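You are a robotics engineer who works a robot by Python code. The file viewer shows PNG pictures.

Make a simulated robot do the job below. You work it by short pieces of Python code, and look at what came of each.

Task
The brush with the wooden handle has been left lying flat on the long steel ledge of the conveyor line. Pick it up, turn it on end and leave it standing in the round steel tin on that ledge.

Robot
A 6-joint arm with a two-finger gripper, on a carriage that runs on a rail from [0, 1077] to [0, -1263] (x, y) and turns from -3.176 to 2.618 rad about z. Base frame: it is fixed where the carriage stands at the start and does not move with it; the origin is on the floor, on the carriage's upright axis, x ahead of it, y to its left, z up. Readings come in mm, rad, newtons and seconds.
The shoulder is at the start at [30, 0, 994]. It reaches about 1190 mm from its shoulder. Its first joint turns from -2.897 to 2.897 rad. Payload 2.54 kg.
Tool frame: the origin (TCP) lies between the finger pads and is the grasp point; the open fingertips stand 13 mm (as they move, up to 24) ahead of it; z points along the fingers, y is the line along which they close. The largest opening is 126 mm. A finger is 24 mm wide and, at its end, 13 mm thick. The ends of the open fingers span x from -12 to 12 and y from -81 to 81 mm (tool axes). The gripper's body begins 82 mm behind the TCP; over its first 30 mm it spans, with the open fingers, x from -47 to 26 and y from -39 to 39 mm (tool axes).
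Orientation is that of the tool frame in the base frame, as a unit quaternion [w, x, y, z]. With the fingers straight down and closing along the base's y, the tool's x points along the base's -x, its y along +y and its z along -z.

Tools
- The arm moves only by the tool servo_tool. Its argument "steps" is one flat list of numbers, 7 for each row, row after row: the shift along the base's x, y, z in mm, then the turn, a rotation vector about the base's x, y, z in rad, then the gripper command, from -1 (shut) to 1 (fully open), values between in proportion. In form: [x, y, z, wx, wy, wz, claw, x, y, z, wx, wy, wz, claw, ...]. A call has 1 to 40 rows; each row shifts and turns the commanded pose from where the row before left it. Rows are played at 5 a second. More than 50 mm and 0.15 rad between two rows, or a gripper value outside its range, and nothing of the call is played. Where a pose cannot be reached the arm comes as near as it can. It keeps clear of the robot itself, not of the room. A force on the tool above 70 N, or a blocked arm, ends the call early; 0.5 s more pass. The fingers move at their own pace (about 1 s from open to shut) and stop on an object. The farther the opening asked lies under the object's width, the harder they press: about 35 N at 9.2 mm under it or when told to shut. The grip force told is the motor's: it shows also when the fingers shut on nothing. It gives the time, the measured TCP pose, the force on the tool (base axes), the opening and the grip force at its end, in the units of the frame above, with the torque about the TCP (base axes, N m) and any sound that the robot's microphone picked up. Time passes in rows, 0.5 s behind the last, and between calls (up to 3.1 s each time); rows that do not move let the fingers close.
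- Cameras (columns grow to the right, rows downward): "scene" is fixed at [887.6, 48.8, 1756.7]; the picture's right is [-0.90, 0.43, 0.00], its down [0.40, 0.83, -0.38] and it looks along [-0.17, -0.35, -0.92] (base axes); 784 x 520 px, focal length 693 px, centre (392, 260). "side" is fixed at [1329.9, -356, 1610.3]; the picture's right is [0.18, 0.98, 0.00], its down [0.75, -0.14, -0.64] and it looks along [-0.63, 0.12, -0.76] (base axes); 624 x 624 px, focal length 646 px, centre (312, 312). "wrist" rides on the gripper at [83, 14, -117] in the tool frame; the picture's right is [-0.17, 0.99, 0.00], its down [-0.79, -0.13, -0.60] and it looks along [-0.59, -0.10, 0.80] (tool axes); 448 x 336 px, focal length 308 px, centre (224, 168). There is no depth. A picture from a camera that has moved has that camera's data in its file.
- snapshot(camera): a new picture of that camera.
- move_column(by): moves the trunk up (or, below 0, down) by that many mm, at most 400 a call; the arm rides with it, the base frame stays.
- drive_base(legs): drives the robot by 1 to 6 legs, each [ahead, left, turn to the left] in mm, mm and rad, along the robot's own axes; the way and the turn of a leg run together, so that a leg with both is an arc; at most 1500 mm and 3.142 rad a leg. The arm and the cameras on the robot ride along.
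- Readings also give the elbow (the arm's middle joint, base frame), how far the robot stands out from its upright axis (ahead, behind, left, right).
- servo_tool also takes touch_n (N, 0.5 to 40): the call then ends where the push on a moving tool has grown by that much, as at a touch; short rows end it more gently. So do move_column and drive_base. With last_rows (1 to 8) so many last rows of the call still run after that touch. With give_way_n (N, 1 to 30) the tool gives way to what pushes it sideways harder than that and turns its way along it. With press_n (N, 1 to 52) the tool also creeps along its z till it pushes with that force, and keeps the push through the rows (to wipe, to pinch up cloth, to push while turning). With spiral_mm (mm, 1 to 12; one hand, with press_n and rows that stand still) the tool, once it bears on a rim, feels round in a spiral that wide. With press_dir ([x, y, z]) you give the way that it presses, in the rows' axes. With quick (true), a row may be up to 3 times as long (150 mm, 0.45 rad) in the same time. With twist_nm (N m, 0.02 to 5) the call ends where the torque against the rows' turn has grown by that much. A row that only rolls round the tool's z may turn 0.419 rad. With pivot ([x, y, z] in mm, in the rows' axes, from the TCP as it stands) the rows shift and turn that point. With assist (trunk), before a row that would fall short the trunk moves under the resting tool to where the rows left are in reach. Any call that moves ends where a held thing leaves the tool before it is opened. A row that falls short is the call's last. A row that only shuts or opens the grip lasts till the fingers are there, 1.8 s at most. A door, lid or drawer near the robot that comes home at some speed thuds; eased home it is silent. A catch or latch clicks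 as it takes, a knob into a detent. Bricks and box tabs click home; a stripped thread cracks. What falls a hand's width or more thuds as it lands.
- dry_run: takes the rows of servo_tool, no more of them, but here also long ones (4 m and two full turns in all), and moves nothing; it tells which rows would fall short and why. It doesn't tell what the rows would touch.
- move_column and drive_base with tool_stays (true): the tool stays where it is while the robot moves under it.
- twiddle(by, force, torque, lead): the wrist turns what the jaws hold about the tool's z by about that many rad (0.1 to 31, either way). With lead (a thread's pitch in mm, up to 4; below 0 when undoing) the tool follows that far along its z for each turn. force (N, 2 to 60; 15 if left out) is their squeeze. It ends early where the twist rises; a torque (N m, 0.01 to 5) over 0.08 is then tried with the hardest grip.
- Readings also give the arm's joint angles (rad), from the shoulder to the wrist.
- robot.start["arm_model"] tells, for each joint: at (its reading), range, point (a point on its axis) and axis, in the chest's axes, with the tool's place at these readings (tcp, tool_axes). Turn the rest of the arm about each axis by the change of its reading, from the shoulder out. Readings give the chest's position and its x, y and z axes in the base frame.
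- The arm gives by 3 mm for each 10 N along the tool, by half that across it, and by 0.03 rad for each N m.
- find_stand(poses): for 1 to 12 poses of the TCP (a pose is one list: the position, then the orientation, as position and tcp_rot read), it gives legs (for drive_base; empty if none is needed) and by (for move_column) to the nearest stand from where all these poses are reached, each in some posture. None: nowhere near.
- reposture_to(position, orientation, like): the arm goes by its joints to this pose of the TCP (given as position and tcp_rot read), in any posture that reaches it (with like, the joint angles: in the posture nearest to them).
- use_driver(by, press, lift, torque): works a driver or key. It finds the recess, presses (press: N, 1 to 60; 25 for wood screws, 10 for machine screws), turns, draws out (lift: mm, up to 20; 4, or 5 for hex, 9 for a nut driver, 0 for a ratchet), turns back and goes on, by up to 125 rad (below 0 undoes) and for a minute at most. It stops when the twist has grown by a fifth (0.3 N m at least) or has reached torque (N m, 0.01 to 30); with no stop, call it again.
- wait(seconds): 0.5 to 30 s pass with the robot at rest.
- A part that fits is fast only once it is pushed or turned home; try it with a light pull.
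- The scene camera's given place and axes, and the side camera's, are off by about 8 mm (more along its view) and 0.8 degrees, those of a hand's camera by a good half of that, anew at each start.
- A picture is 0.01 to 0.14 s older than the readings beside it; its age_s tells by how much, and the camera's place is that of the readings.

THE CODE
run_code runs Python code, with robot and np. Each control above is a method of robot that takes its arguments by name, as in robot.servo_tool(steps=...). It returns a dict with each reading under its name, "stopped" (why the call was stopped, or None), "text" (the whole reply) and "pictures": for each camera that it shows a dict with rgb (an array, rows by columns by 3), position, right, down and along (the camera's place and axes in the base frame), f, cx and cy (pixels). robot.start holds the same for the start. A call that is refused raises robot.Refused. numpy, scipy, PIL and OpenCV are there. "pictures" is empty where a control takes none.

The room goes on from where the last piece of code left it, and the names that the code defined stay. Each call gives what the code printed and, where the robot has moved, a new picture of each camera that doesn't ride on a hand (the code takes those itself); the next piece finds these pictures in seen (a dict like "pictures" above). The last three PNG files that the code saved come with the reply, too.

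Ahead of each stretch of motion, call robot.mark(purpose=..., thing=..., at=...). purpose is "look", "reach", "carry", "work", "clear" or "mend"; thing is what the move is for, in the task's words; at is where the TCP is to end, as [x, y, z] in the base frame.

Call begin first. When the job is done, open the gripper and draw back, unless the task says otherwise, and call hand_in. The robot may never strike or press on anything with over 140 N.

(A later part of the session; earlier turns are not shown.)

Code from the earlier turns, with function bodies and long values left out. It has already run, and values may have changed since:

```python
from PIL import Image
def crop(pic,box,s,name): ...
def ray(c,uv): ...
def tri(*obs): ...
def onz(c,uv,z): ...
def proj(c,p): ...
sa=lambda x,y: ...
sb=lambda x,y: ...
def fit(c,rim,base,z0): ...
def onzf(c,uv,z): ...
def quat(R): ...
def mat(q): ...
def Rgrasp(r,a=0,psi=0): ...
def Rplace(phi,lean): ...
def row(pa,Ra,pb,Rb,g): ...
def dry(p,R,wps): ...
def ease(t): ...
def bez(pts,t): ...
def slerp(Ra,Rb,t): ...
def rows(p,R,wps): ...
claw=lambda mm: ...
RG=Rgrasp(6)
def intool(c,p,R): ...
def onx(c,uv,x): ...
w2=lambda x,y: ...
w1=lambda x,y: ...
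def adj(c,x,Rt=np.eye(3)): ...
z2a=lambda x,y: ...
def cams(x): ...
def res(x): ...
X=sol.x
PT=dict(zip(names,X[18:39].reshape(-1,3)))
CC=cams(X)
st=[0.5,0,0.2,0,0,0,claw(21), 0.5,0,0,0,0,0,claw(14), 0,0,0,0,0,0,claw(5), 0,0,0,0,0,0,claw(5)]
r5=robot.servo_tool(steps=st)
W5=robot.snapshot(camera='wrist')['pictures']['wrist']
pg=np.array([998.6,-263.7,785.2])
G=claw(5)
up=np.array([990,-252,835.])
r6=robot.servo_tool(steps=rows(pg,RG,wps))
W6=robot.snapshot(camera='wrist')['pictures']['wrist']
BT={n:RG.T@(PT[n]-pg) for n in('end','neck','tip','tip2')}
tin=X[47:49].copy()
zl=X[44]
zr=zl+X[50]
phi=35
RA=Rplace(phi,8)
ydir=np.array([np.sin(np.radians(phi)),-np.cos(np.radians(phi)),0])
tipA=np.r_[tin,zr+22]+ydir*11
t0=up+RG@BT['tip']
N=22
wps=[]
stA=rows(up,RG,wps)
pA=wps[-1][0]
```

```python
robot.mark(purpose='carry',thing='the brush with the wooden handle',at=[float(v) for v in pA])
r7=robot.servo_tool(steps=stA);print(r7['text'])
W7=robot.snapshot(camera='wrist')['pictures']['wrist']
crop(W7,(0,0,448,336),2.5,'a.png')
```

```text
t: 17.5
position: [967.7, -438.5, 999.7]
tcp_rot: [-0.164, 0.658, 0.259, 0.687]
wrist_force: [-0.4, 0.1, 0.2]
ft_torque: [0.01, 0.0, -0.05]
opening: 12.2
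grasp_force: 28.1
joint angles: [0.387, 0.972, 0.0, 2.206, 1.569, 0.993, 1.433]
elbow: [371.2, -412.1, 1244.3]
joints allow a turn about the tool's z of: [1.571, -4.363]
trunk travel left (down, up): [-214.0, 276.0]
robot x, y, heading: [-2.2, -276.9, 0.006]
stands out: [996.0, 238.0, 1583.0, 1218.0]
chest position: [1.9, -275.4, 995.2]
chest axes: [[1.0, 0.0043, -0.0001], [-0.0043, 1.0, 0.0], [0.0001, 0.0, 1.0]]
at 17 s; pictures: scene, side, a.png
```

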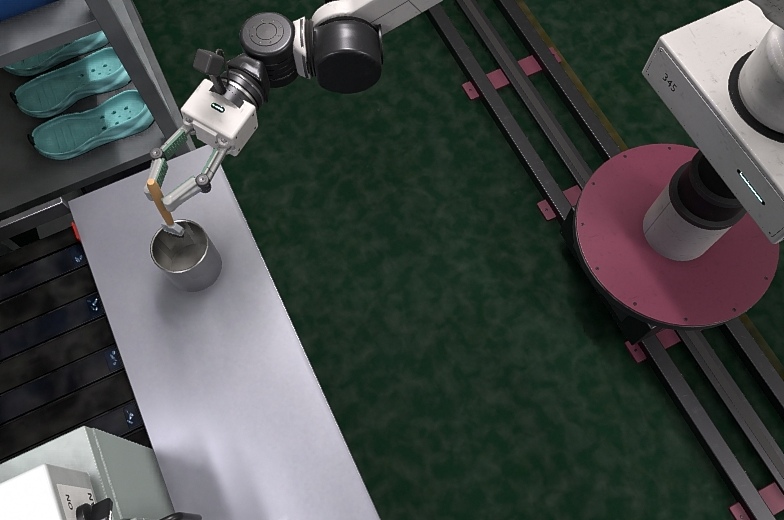

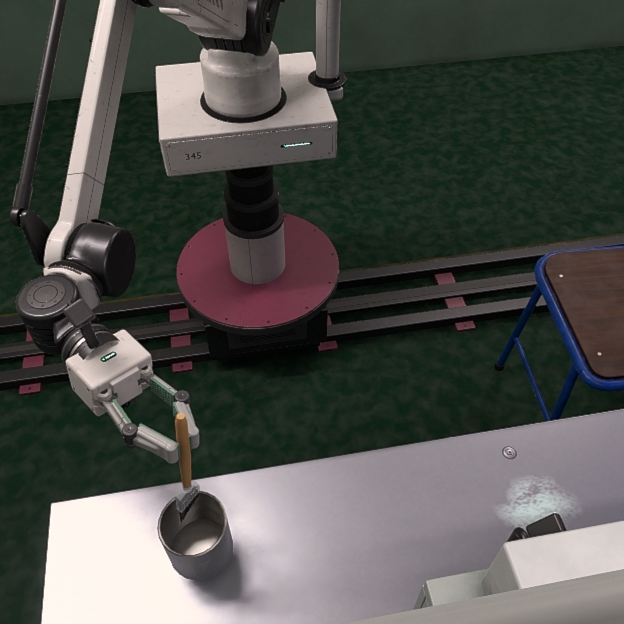

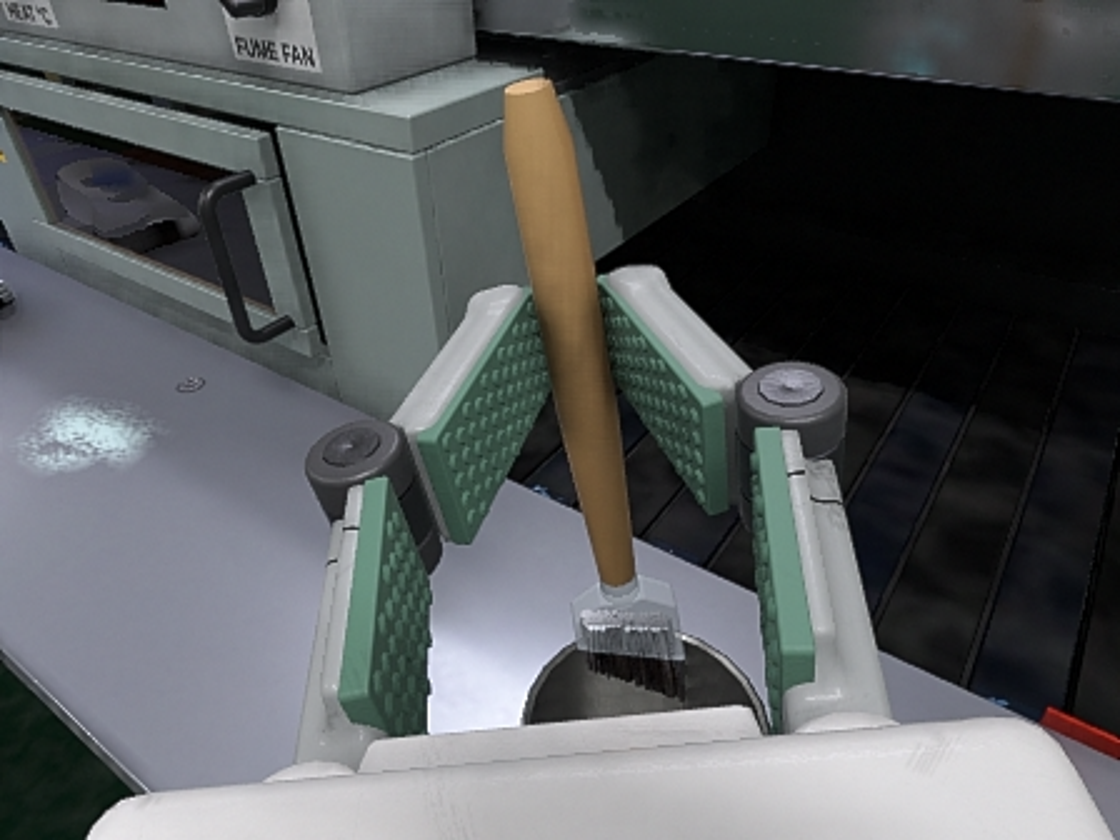

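```python
from PIL import ImageDraw
def overlay(pic,c,box,s,name,pts,circ=True):
    im=Image.fromarray(np.asarray(pic['rgb']).astype(np.uint8)).crop(box);im=im.resize((int(im.width*s),int(im.height*s)),Image.BICUBIC);d=ImageDraw.Draw(im)
    def dot(p,col,r):
        u=(proj(c,p)-box[:2])*s;d.ellipse([u[0]-r,u[1]-r,u[0]+r,u[1]+r],fill=col)
    for p in pts: dot(p,'red',3)
    if circ:
        for a in np.linspace(0,6.283,24): dot(np.r_[tin+41.4*np.array([np.cos(a),np.sin(a)]),zr],'lime',2)
    im.save(name)
pts=[pA+RA@BT[n] for n in BT]
S7,D7=seen['scene'],seen['side']
overlay(S7,CC['S'],(120,165,240,300),7,'a.png',pts);overlay(D7,CC['D'],(135,400,255,590),6,'b.png',pts)
C7=adj(W7,X[:6],RA);overlay(W7,C7,(190,215,330,310),7,'c.png',pts)
```

```text
at 17 s; pictures: a.png, b.png, c.png
```

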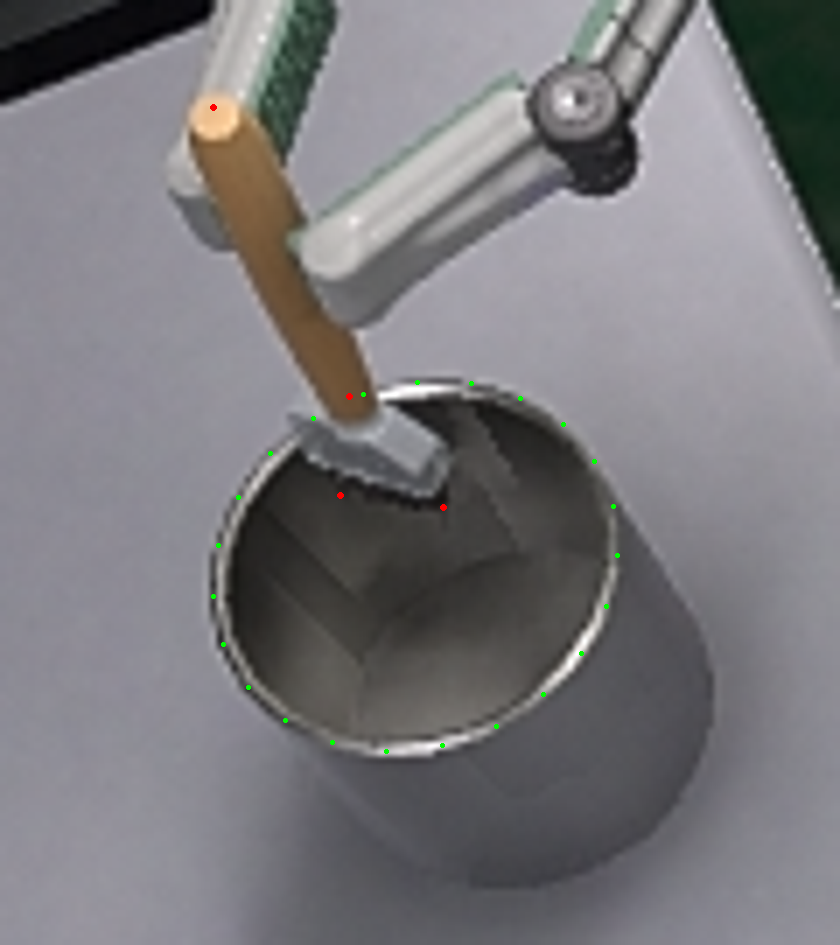

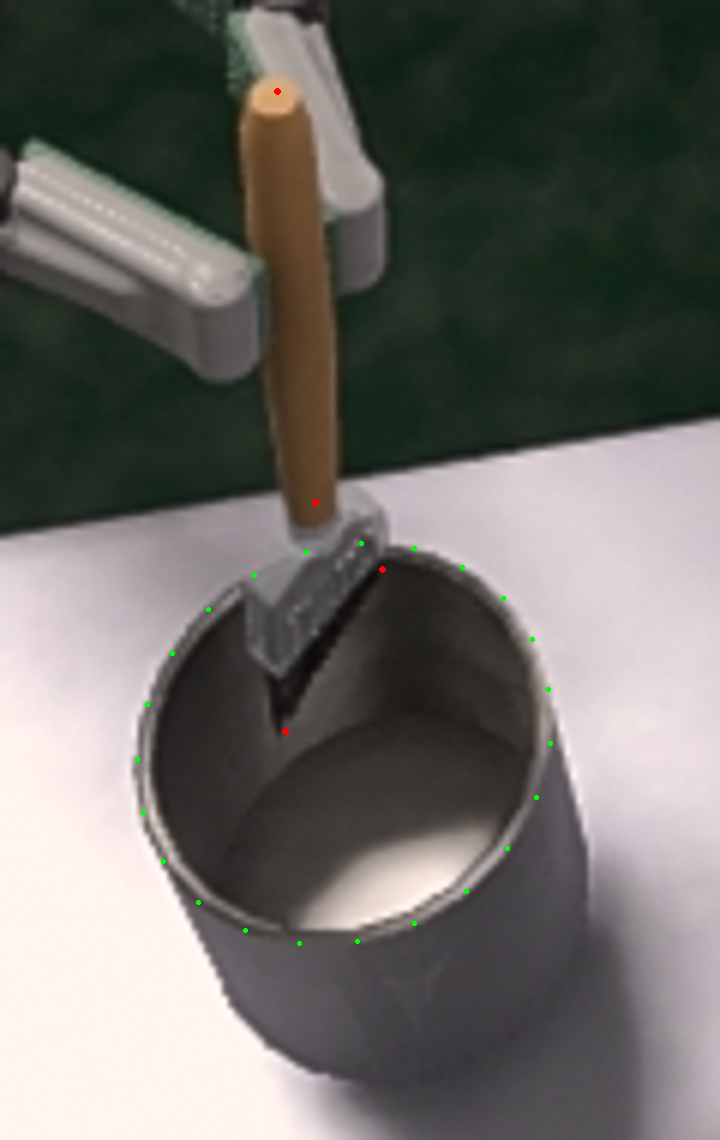

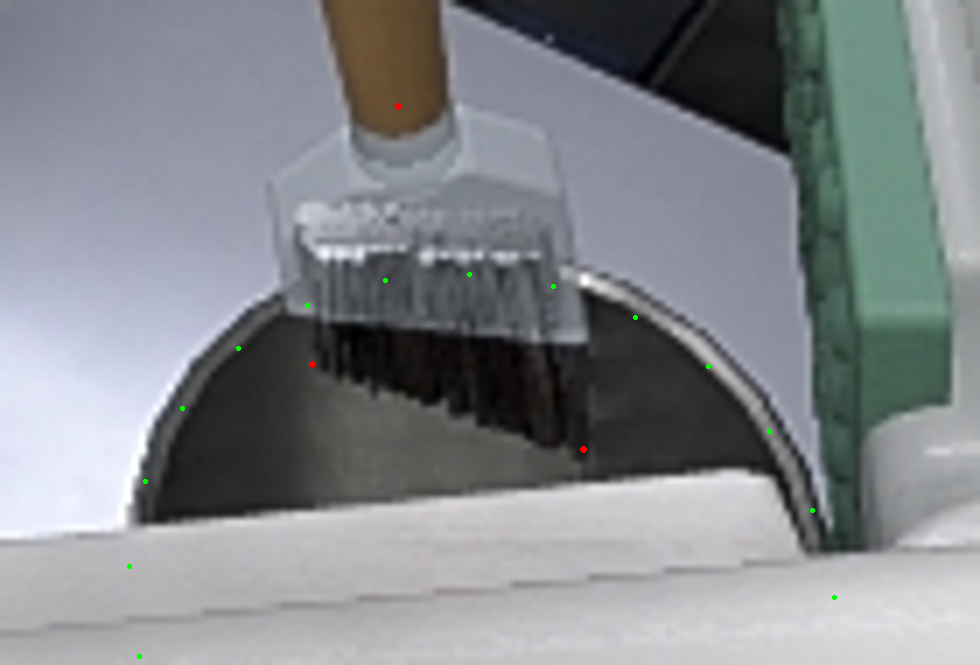

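```python
zdir=np.array([np.cos(np.radians(phi)),np.sin(np.radians(phi)),0])
RB=Rplace(phi,16);tipB=np.r_[tin,zl+13]+ydir*8+zdir*1.8
N=9;wps=[]
for i in range(1,N+1):
    s=ease(i/N);Q=slerp(RA,RB,s);tp=bez([tipA,(tipA+tipB)/2+ydir*6,tipB],s);wps.append((tp-Q@BT['tip'],Q,G))
pB=wps[-1][0];st=rows(pA,RA,wps)
d=robot.dry_run(steps=st+[0,0,-15,0,0,0,G])['text'];print(d,pB)
if 'every row' in d:
    robot.mark(purpose='carry',thing='the brush with the wooden handle',at=[float(v) for v in pB-[0,0,10]])
    r8=robot.servo_tool(steps=st);print(r8['position'],r8['wrist_force'],r8['stopped'])
    if r8['stopped'] is None and np.linalg.norm(r8['wrist_force'])<2.5:
        st=[]
        for dz in [2,2,1.5]+[1]*10: st+=[0,0,-dz,0,0,0,G]
        r9=robot.servo_tool(steps=st,touch_n=2);print(r9['text'])
        p9=np.array(r9['position']);print('tip',p9+RB@BT['tip'])
    W9=robot.snapshot(camera='wrist')['pictures']['wrist']
    crop(W9,(0,0,448,336),2.5,'a.png')
```

```text
rows 9 max shift 14.9 max turn 0.02
every row is in reach [ 956.85957074 -420.84486016  900.00043242]
[957.2, -420.0, 902.8] [0.8, 0.3, -0.9] None
t: 21.7
position: [956.3, -421.3, 893.9]
tcp_rot: [-0.116, 0.638, 0.305, 0.697]
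wrist_force: [-0.2, -0.1, 1.3]
ft_torque: [-0.02, -0.05, 0.02]
opening: 12.2
grasp_force: 27.9
joint angles: [0.37, 1.107, 0.0, 2.382, 1.571, 0.974, 1.29]
elbow: [403.1, -414.6, 1192.3]
joints allow a turn about the tool's z of: [1.571, -4.189]
trunk travel left (down, up): [-214.0, 276.0]
robot x, y, heading: [-2.2, -276.9, 0.006]
stands out: [986.0, 238.0, 1583.0, 1218.0]
chest position: [1.8, -275.4, 995.2]
chest axes: [[1.0, 0.0043, 0.0], [-0.0043, 1.0, 0.0], [0.0, 0.0, 1.0]]
stopped in row 7: the force on the tool changed by as much as was asked; the commanded pose now lies on the row's line, as far along as the tool got
tip [1006.60240539 -447.54500803  764.79891073]
at 22 s; pictures: scene, side, a.png
```

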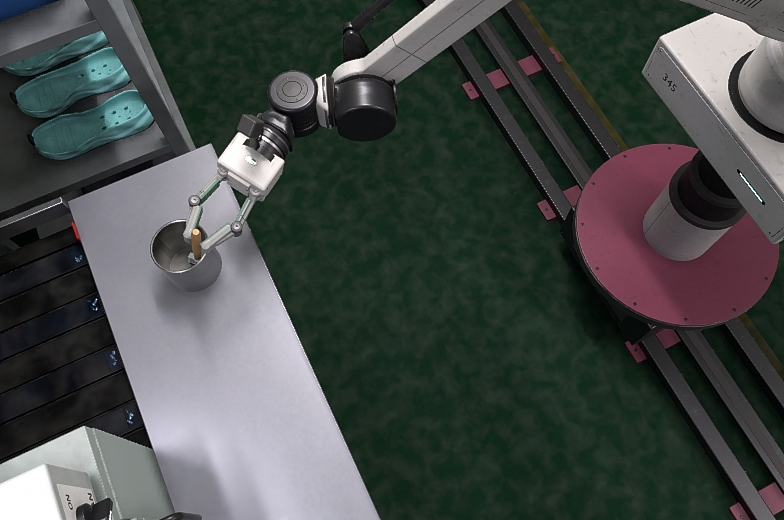

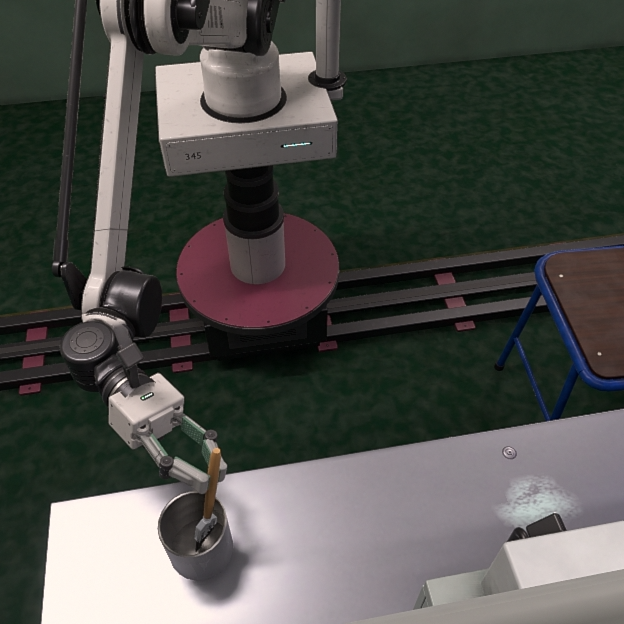

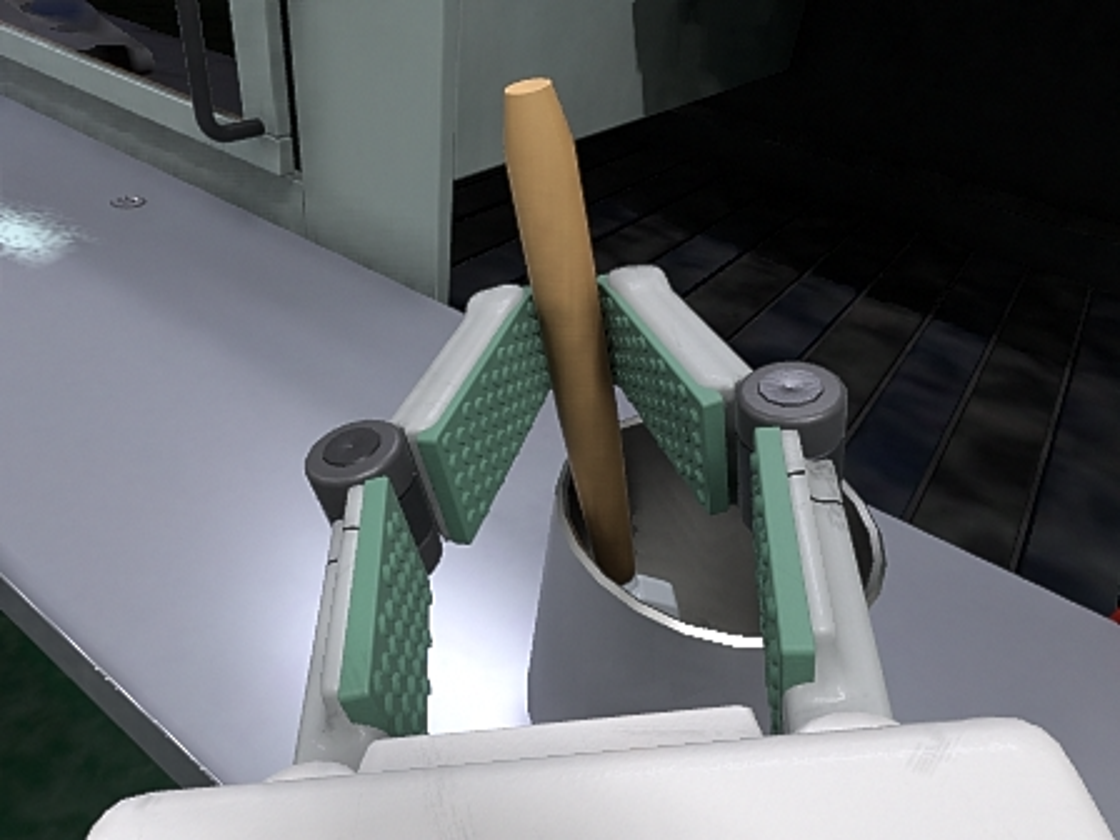

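```python
robot.mark(purpose='clear',thing='the brush with the wooden handle',at=[float(v) for v in p9])
st=[]
for mm in (11,15,19,24,32,44): st+=[0,0,0,0,0,0,claw(mm)]
r10=robot.servo_tool(steps=st);print(r10['text'])
W10=robot.snapshot(camera='wrist')['pictures']['wrist']
crop(W10,(0,0,448,336),2.5,'a.png')
```

```text
t: 23.9
position: [956.4, -421.2, 893.9]
tcp_rot: [-0.116, 0.638, 0.304, 0.698]
wrist_force: [0.5, -0.6, -0.9]
mean force: [-0.06, -0.27, 0.27]
ft_torque: [0.0, 0.01, 0.0]
opening: 42.6
grasp_force: 0.1
joint angles: [0.37, 1.107, 0.0, 2.382, 1.571, 0.974, 1.29]
elbow: [403.1, -414.6, 1192.3]
joints allow a turn about the tool's z of: [1.571, -4.189]
trunk travel left (down, up): [-214.0, 276.0]
robot x, y, heading: [-2.2, -276.9, 0.006]
stands out: [995.0, 238.0, 1583.0, 1218.0]
chest position: [1.8, -275.3, 995.2]
chest axes: [[1.0, 0.0043, 0.0], [-0.0043, 1.0, 0.0], [0.0, 0.0, 1.0]]
at 24 s; pictures: scene, side, a.png
```

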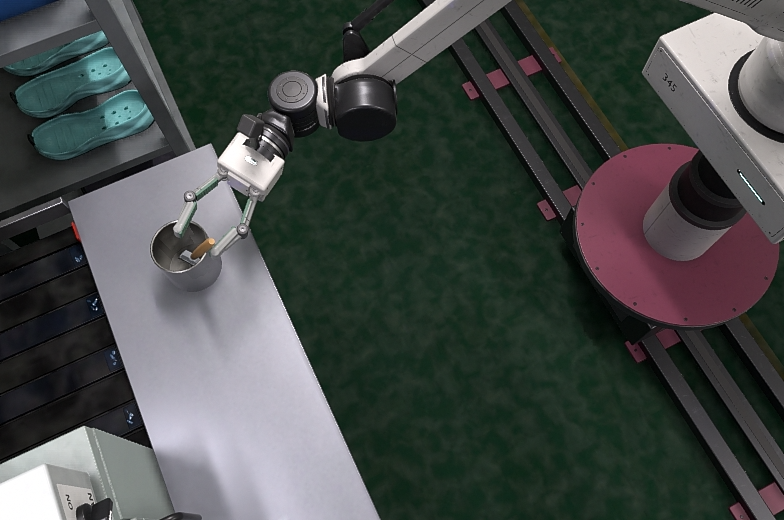

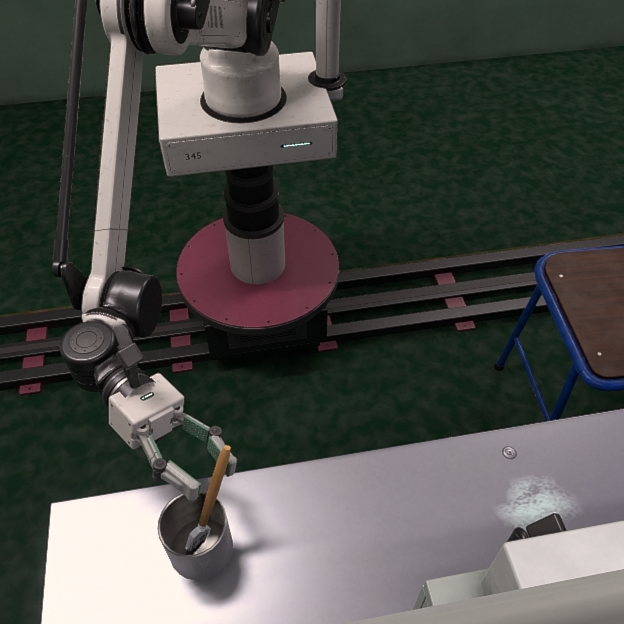

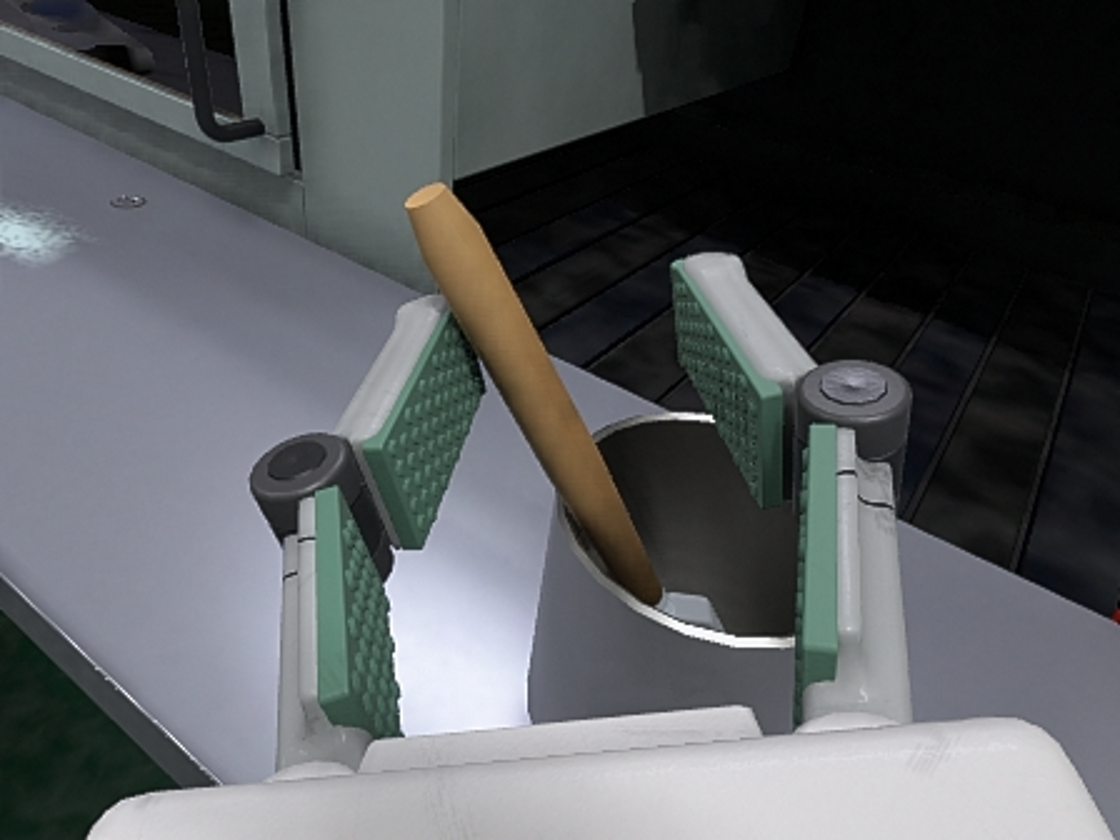

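```python
S10,D10=seen['scene'],seen['side']
crop(S10,(140,200,260,300),9,'a.png');crop(D10,(150,430,260,590),7,'b.png')
C10=adj(W10,X[:6],RB)
e=tri((C10,w2(425,196)),(CC['D'],(226.5,448.5)),(CC['S'],(211,241.5)));n=tri((C10,w2(648,597)),(CC['D'],(202.5,526)))
print(e,n);v=e[0]-n[0];print(np.linalg.norm(v),np.degrees(np.arccos(v[2]/np.linalg.norm(v))))
print(RB.T@(e[0]-p9),RB.T@(n[0]-p9))
```

```text
(array([ 952. , -386.7,  922. ]), [1.1, 1.4, 0.6]) (array([ 993.9, -432.2,  812.1]), [0.8, 0.8])
126.11054674372002 29.371528468338315
[ 35.50357581 -21.87013977  16.32339091] [-87.03683165   6.76676204  24.54813371]
at 24 s; pictures: a.png, b.png
```

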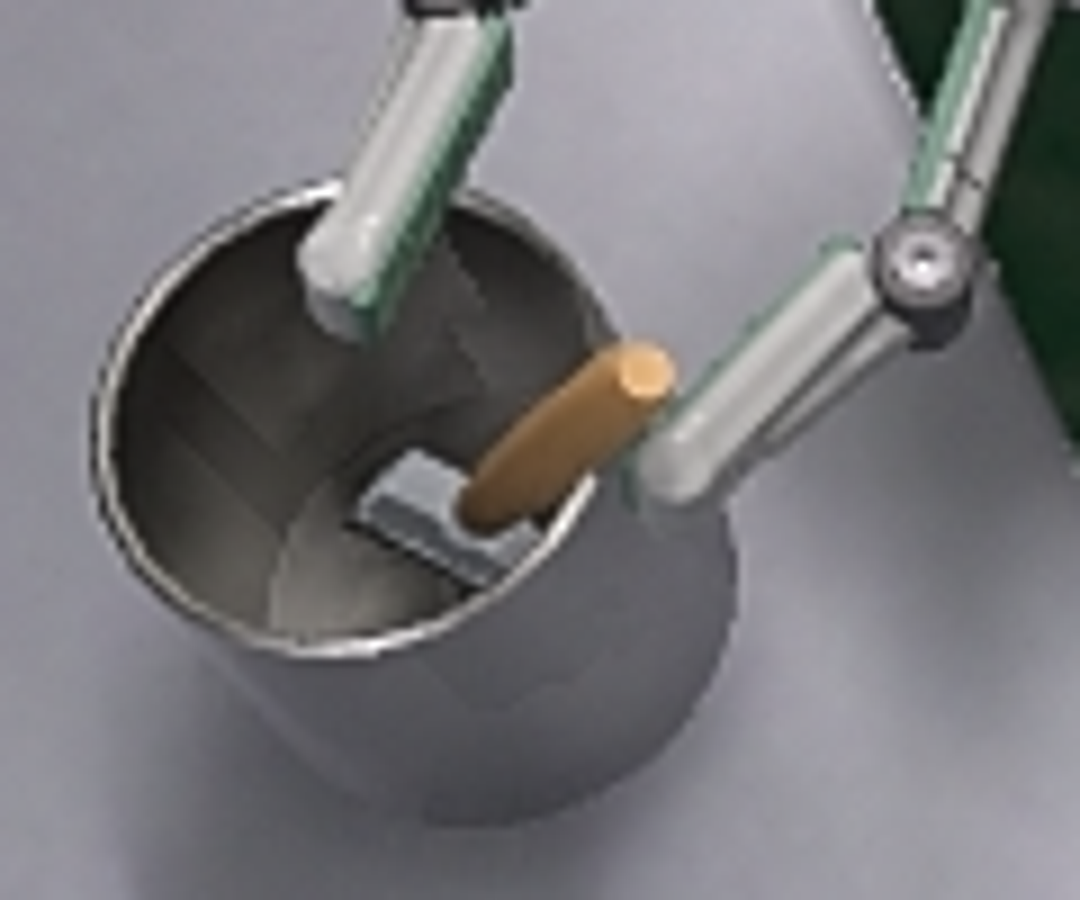

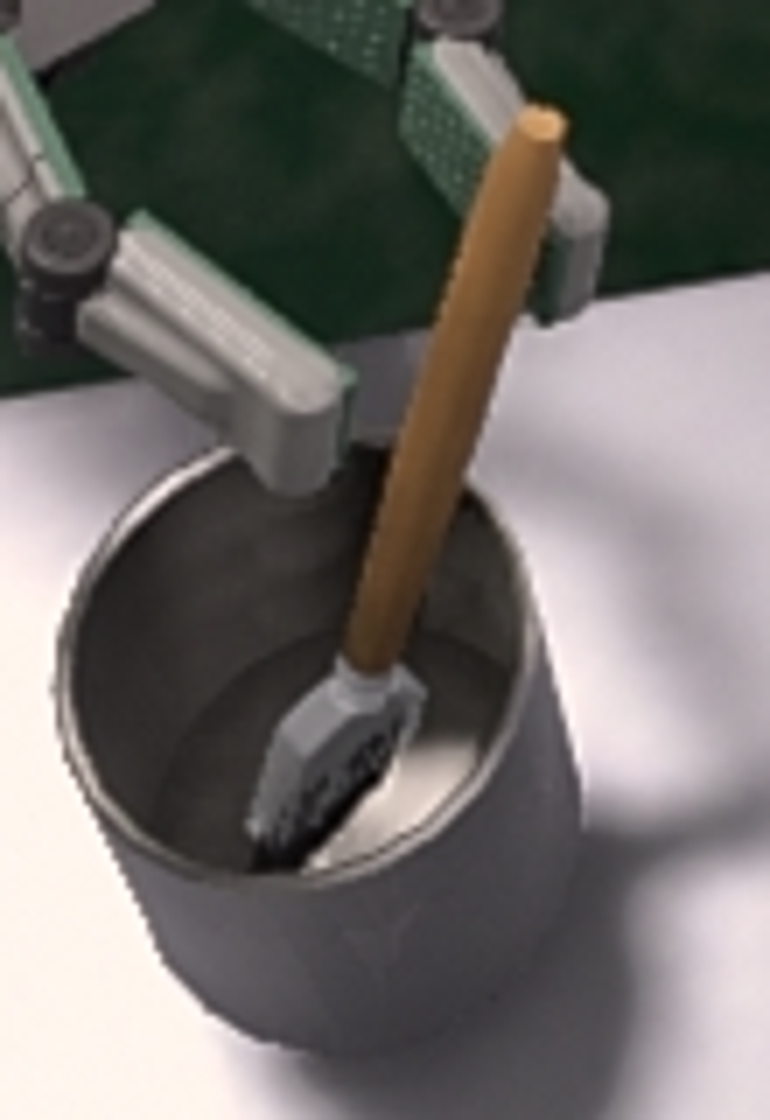

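```python
pe=p9-zdir*125+[0,0,55]
wps=[(p9,RB,claw(mm)) for mm in (50,57,67)]
N=8
for i in range(1,N+1): wps.append((bez([p9,p9-zdir*65+[0,0,8],pe],ease(i/N)),RB,claw(min(126,67+14*i))))
st=rows(p9,RB,wps);d=robot.dry_run(steps=st)['text'];print(d)
if 'every row' in d:
    robot.mark(purpose='clear',thing='the brush with the wooden handle',at=[float(v) for v in pe])
    r11=robot.servo_tool(steps=st);print(r11['text'])
    W11=robot.snapshot(camera='wrist')['pictures']['wrist']
    crop(W11,(0,0,448,336),2.5,'a.png')
```

```text
rows 11 max shift 22.6 max turn 0.0
every row is in reach
t: 27.4
position: [852.7, -491.6, 948.9]
tcp_rot: [-0.115, 0.639, 0.303, 0.697]
wrist_force: [-0.1, 0.3, 0.0]
ft_torque: [-0.01, -0.04, -0.02]
opening: 124.3
grasp_force: 0.0
joint angles: [0.513, 0.916, 0.0, 2.445, 1.571, 1.115, 1.29]
elbow: [339.2, -447.4, 1265.4]
joints allow a turn about the tool's z of: [1.571, -4.189]
trunk travel left (down, up): [-214.0, 276.0]
robot x, y, heading: [-2.2, -276.8, 0.006]
stands out: [906.0, 238.0, 1583.0, 1218.0]
chest position: [1.7, -275.4, 995.2]
chest axes: [[1.0, 0.0043, 0.0001], [-0.0043, 1.0, 0.0], [-0.0001, 0.0, 1.0]]
at 27 s; pictures: scene, side, a.png
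```

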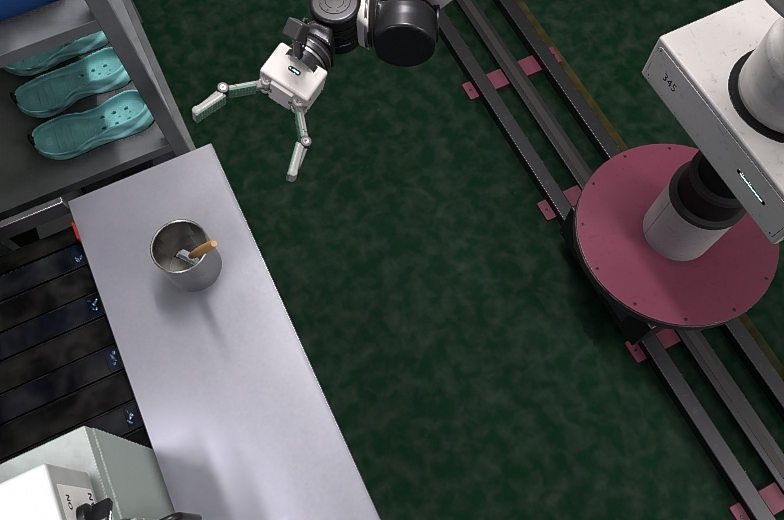

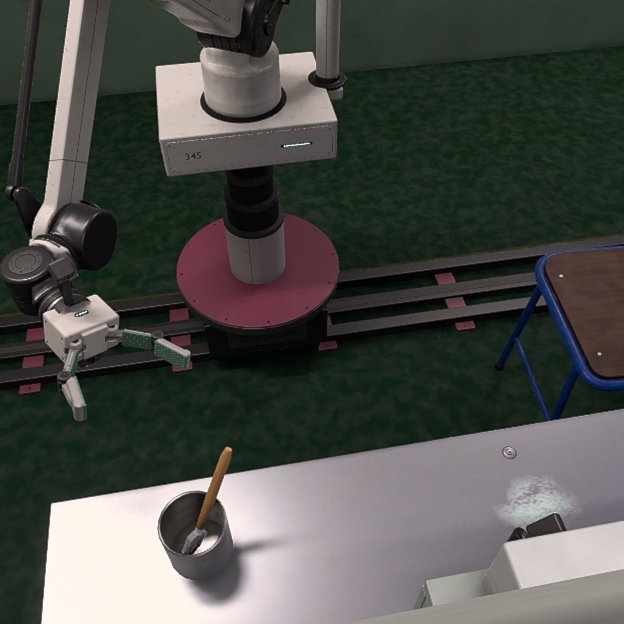

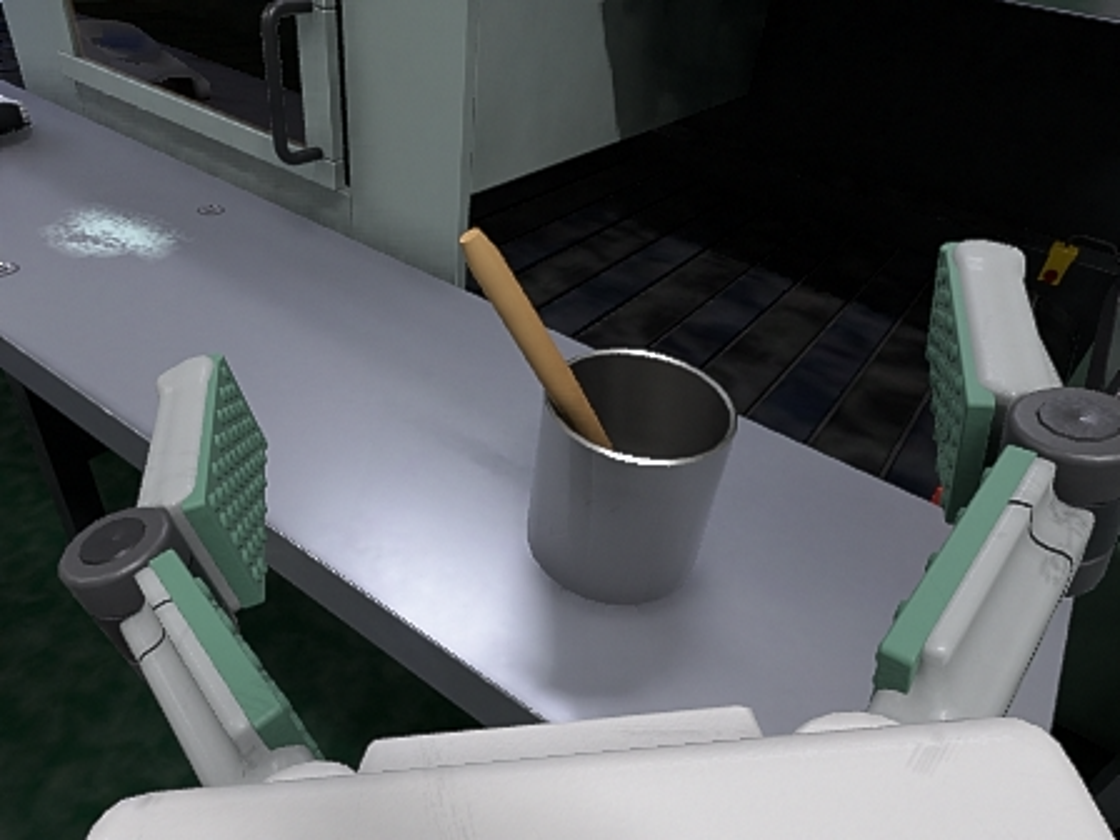

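```python
S12=robot.snapshot(camera='scene')['pictures']['scene'];D12=robot.snapshot(camera='side')['pictures']['side'];W12=robot.snapshot(camera='wrist')['pictures']['wrist']
C12=adj(W12,X[:6],RB)
e=tri((C12,w2(469,236)),(CC['D'],(228,449.5)),(CC['S'],(213.5,243.5)));n=tri((CC['D'],(200,527.5)),(CC['S'],(192.5,254)))
v=e[0]-n[0];print(e,n,np.linalg.norm(v),np.degrees(np.arccos(v[2]/np.linalg.norm(v))))
def wood(p):
    a=np.asarray(p['rgb']).astype(float)[80:190,170:260];m=(a[...,0]-a[...,2]>35);return np.argwhere(m).mean(0).round(2)
print(wood(W11),wood(W12))
overlay(S12,CC['S'],(140,200,260,300),8,'a.png',[e[0],n[0]]);overlay(D12,CC['D'],(150,430,260,590),6,'b.png',[e[0],n[0]])
```

```text
(array([ 950.4, -386. ,  915.1]), [0.5, 0.8, 0.5]) (array([ 992.9, -437.6,  807.8]), [1.2, 1.2]) 126.42033064345314 31.923390342043454
[50.86 40.96] [50.7 40.9]
at 27 s; pictures: a.png, b.png
```

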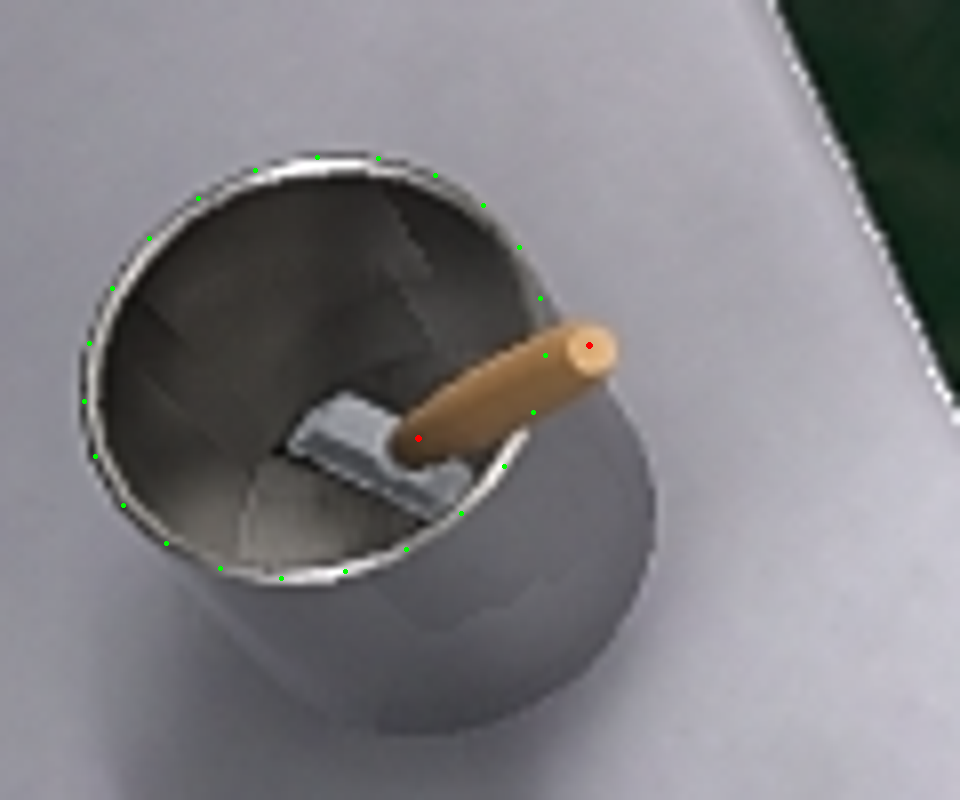

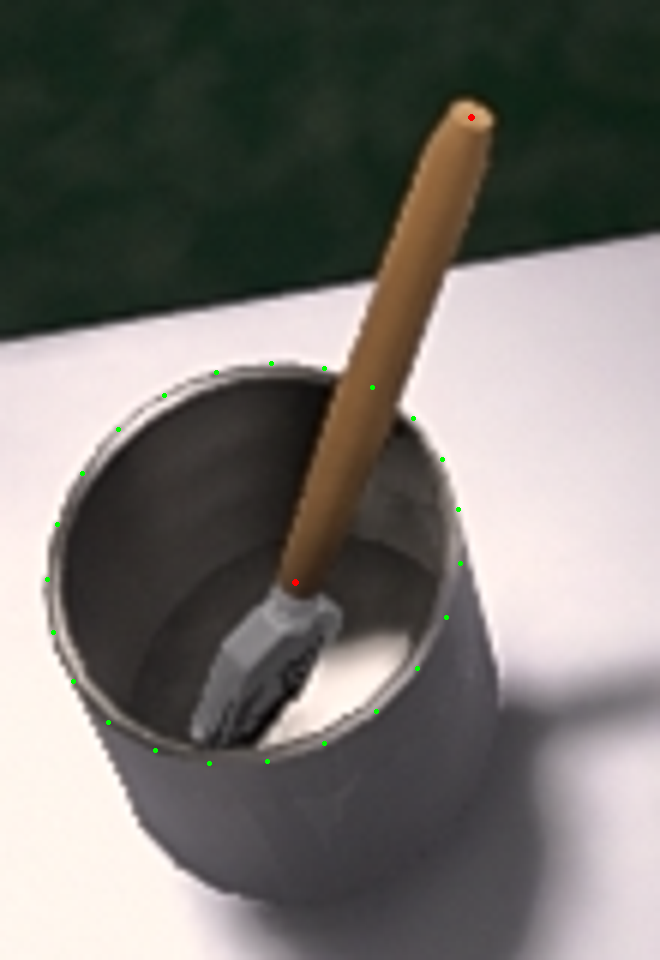

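Request:
hand_in()

```text
Handed in.
```

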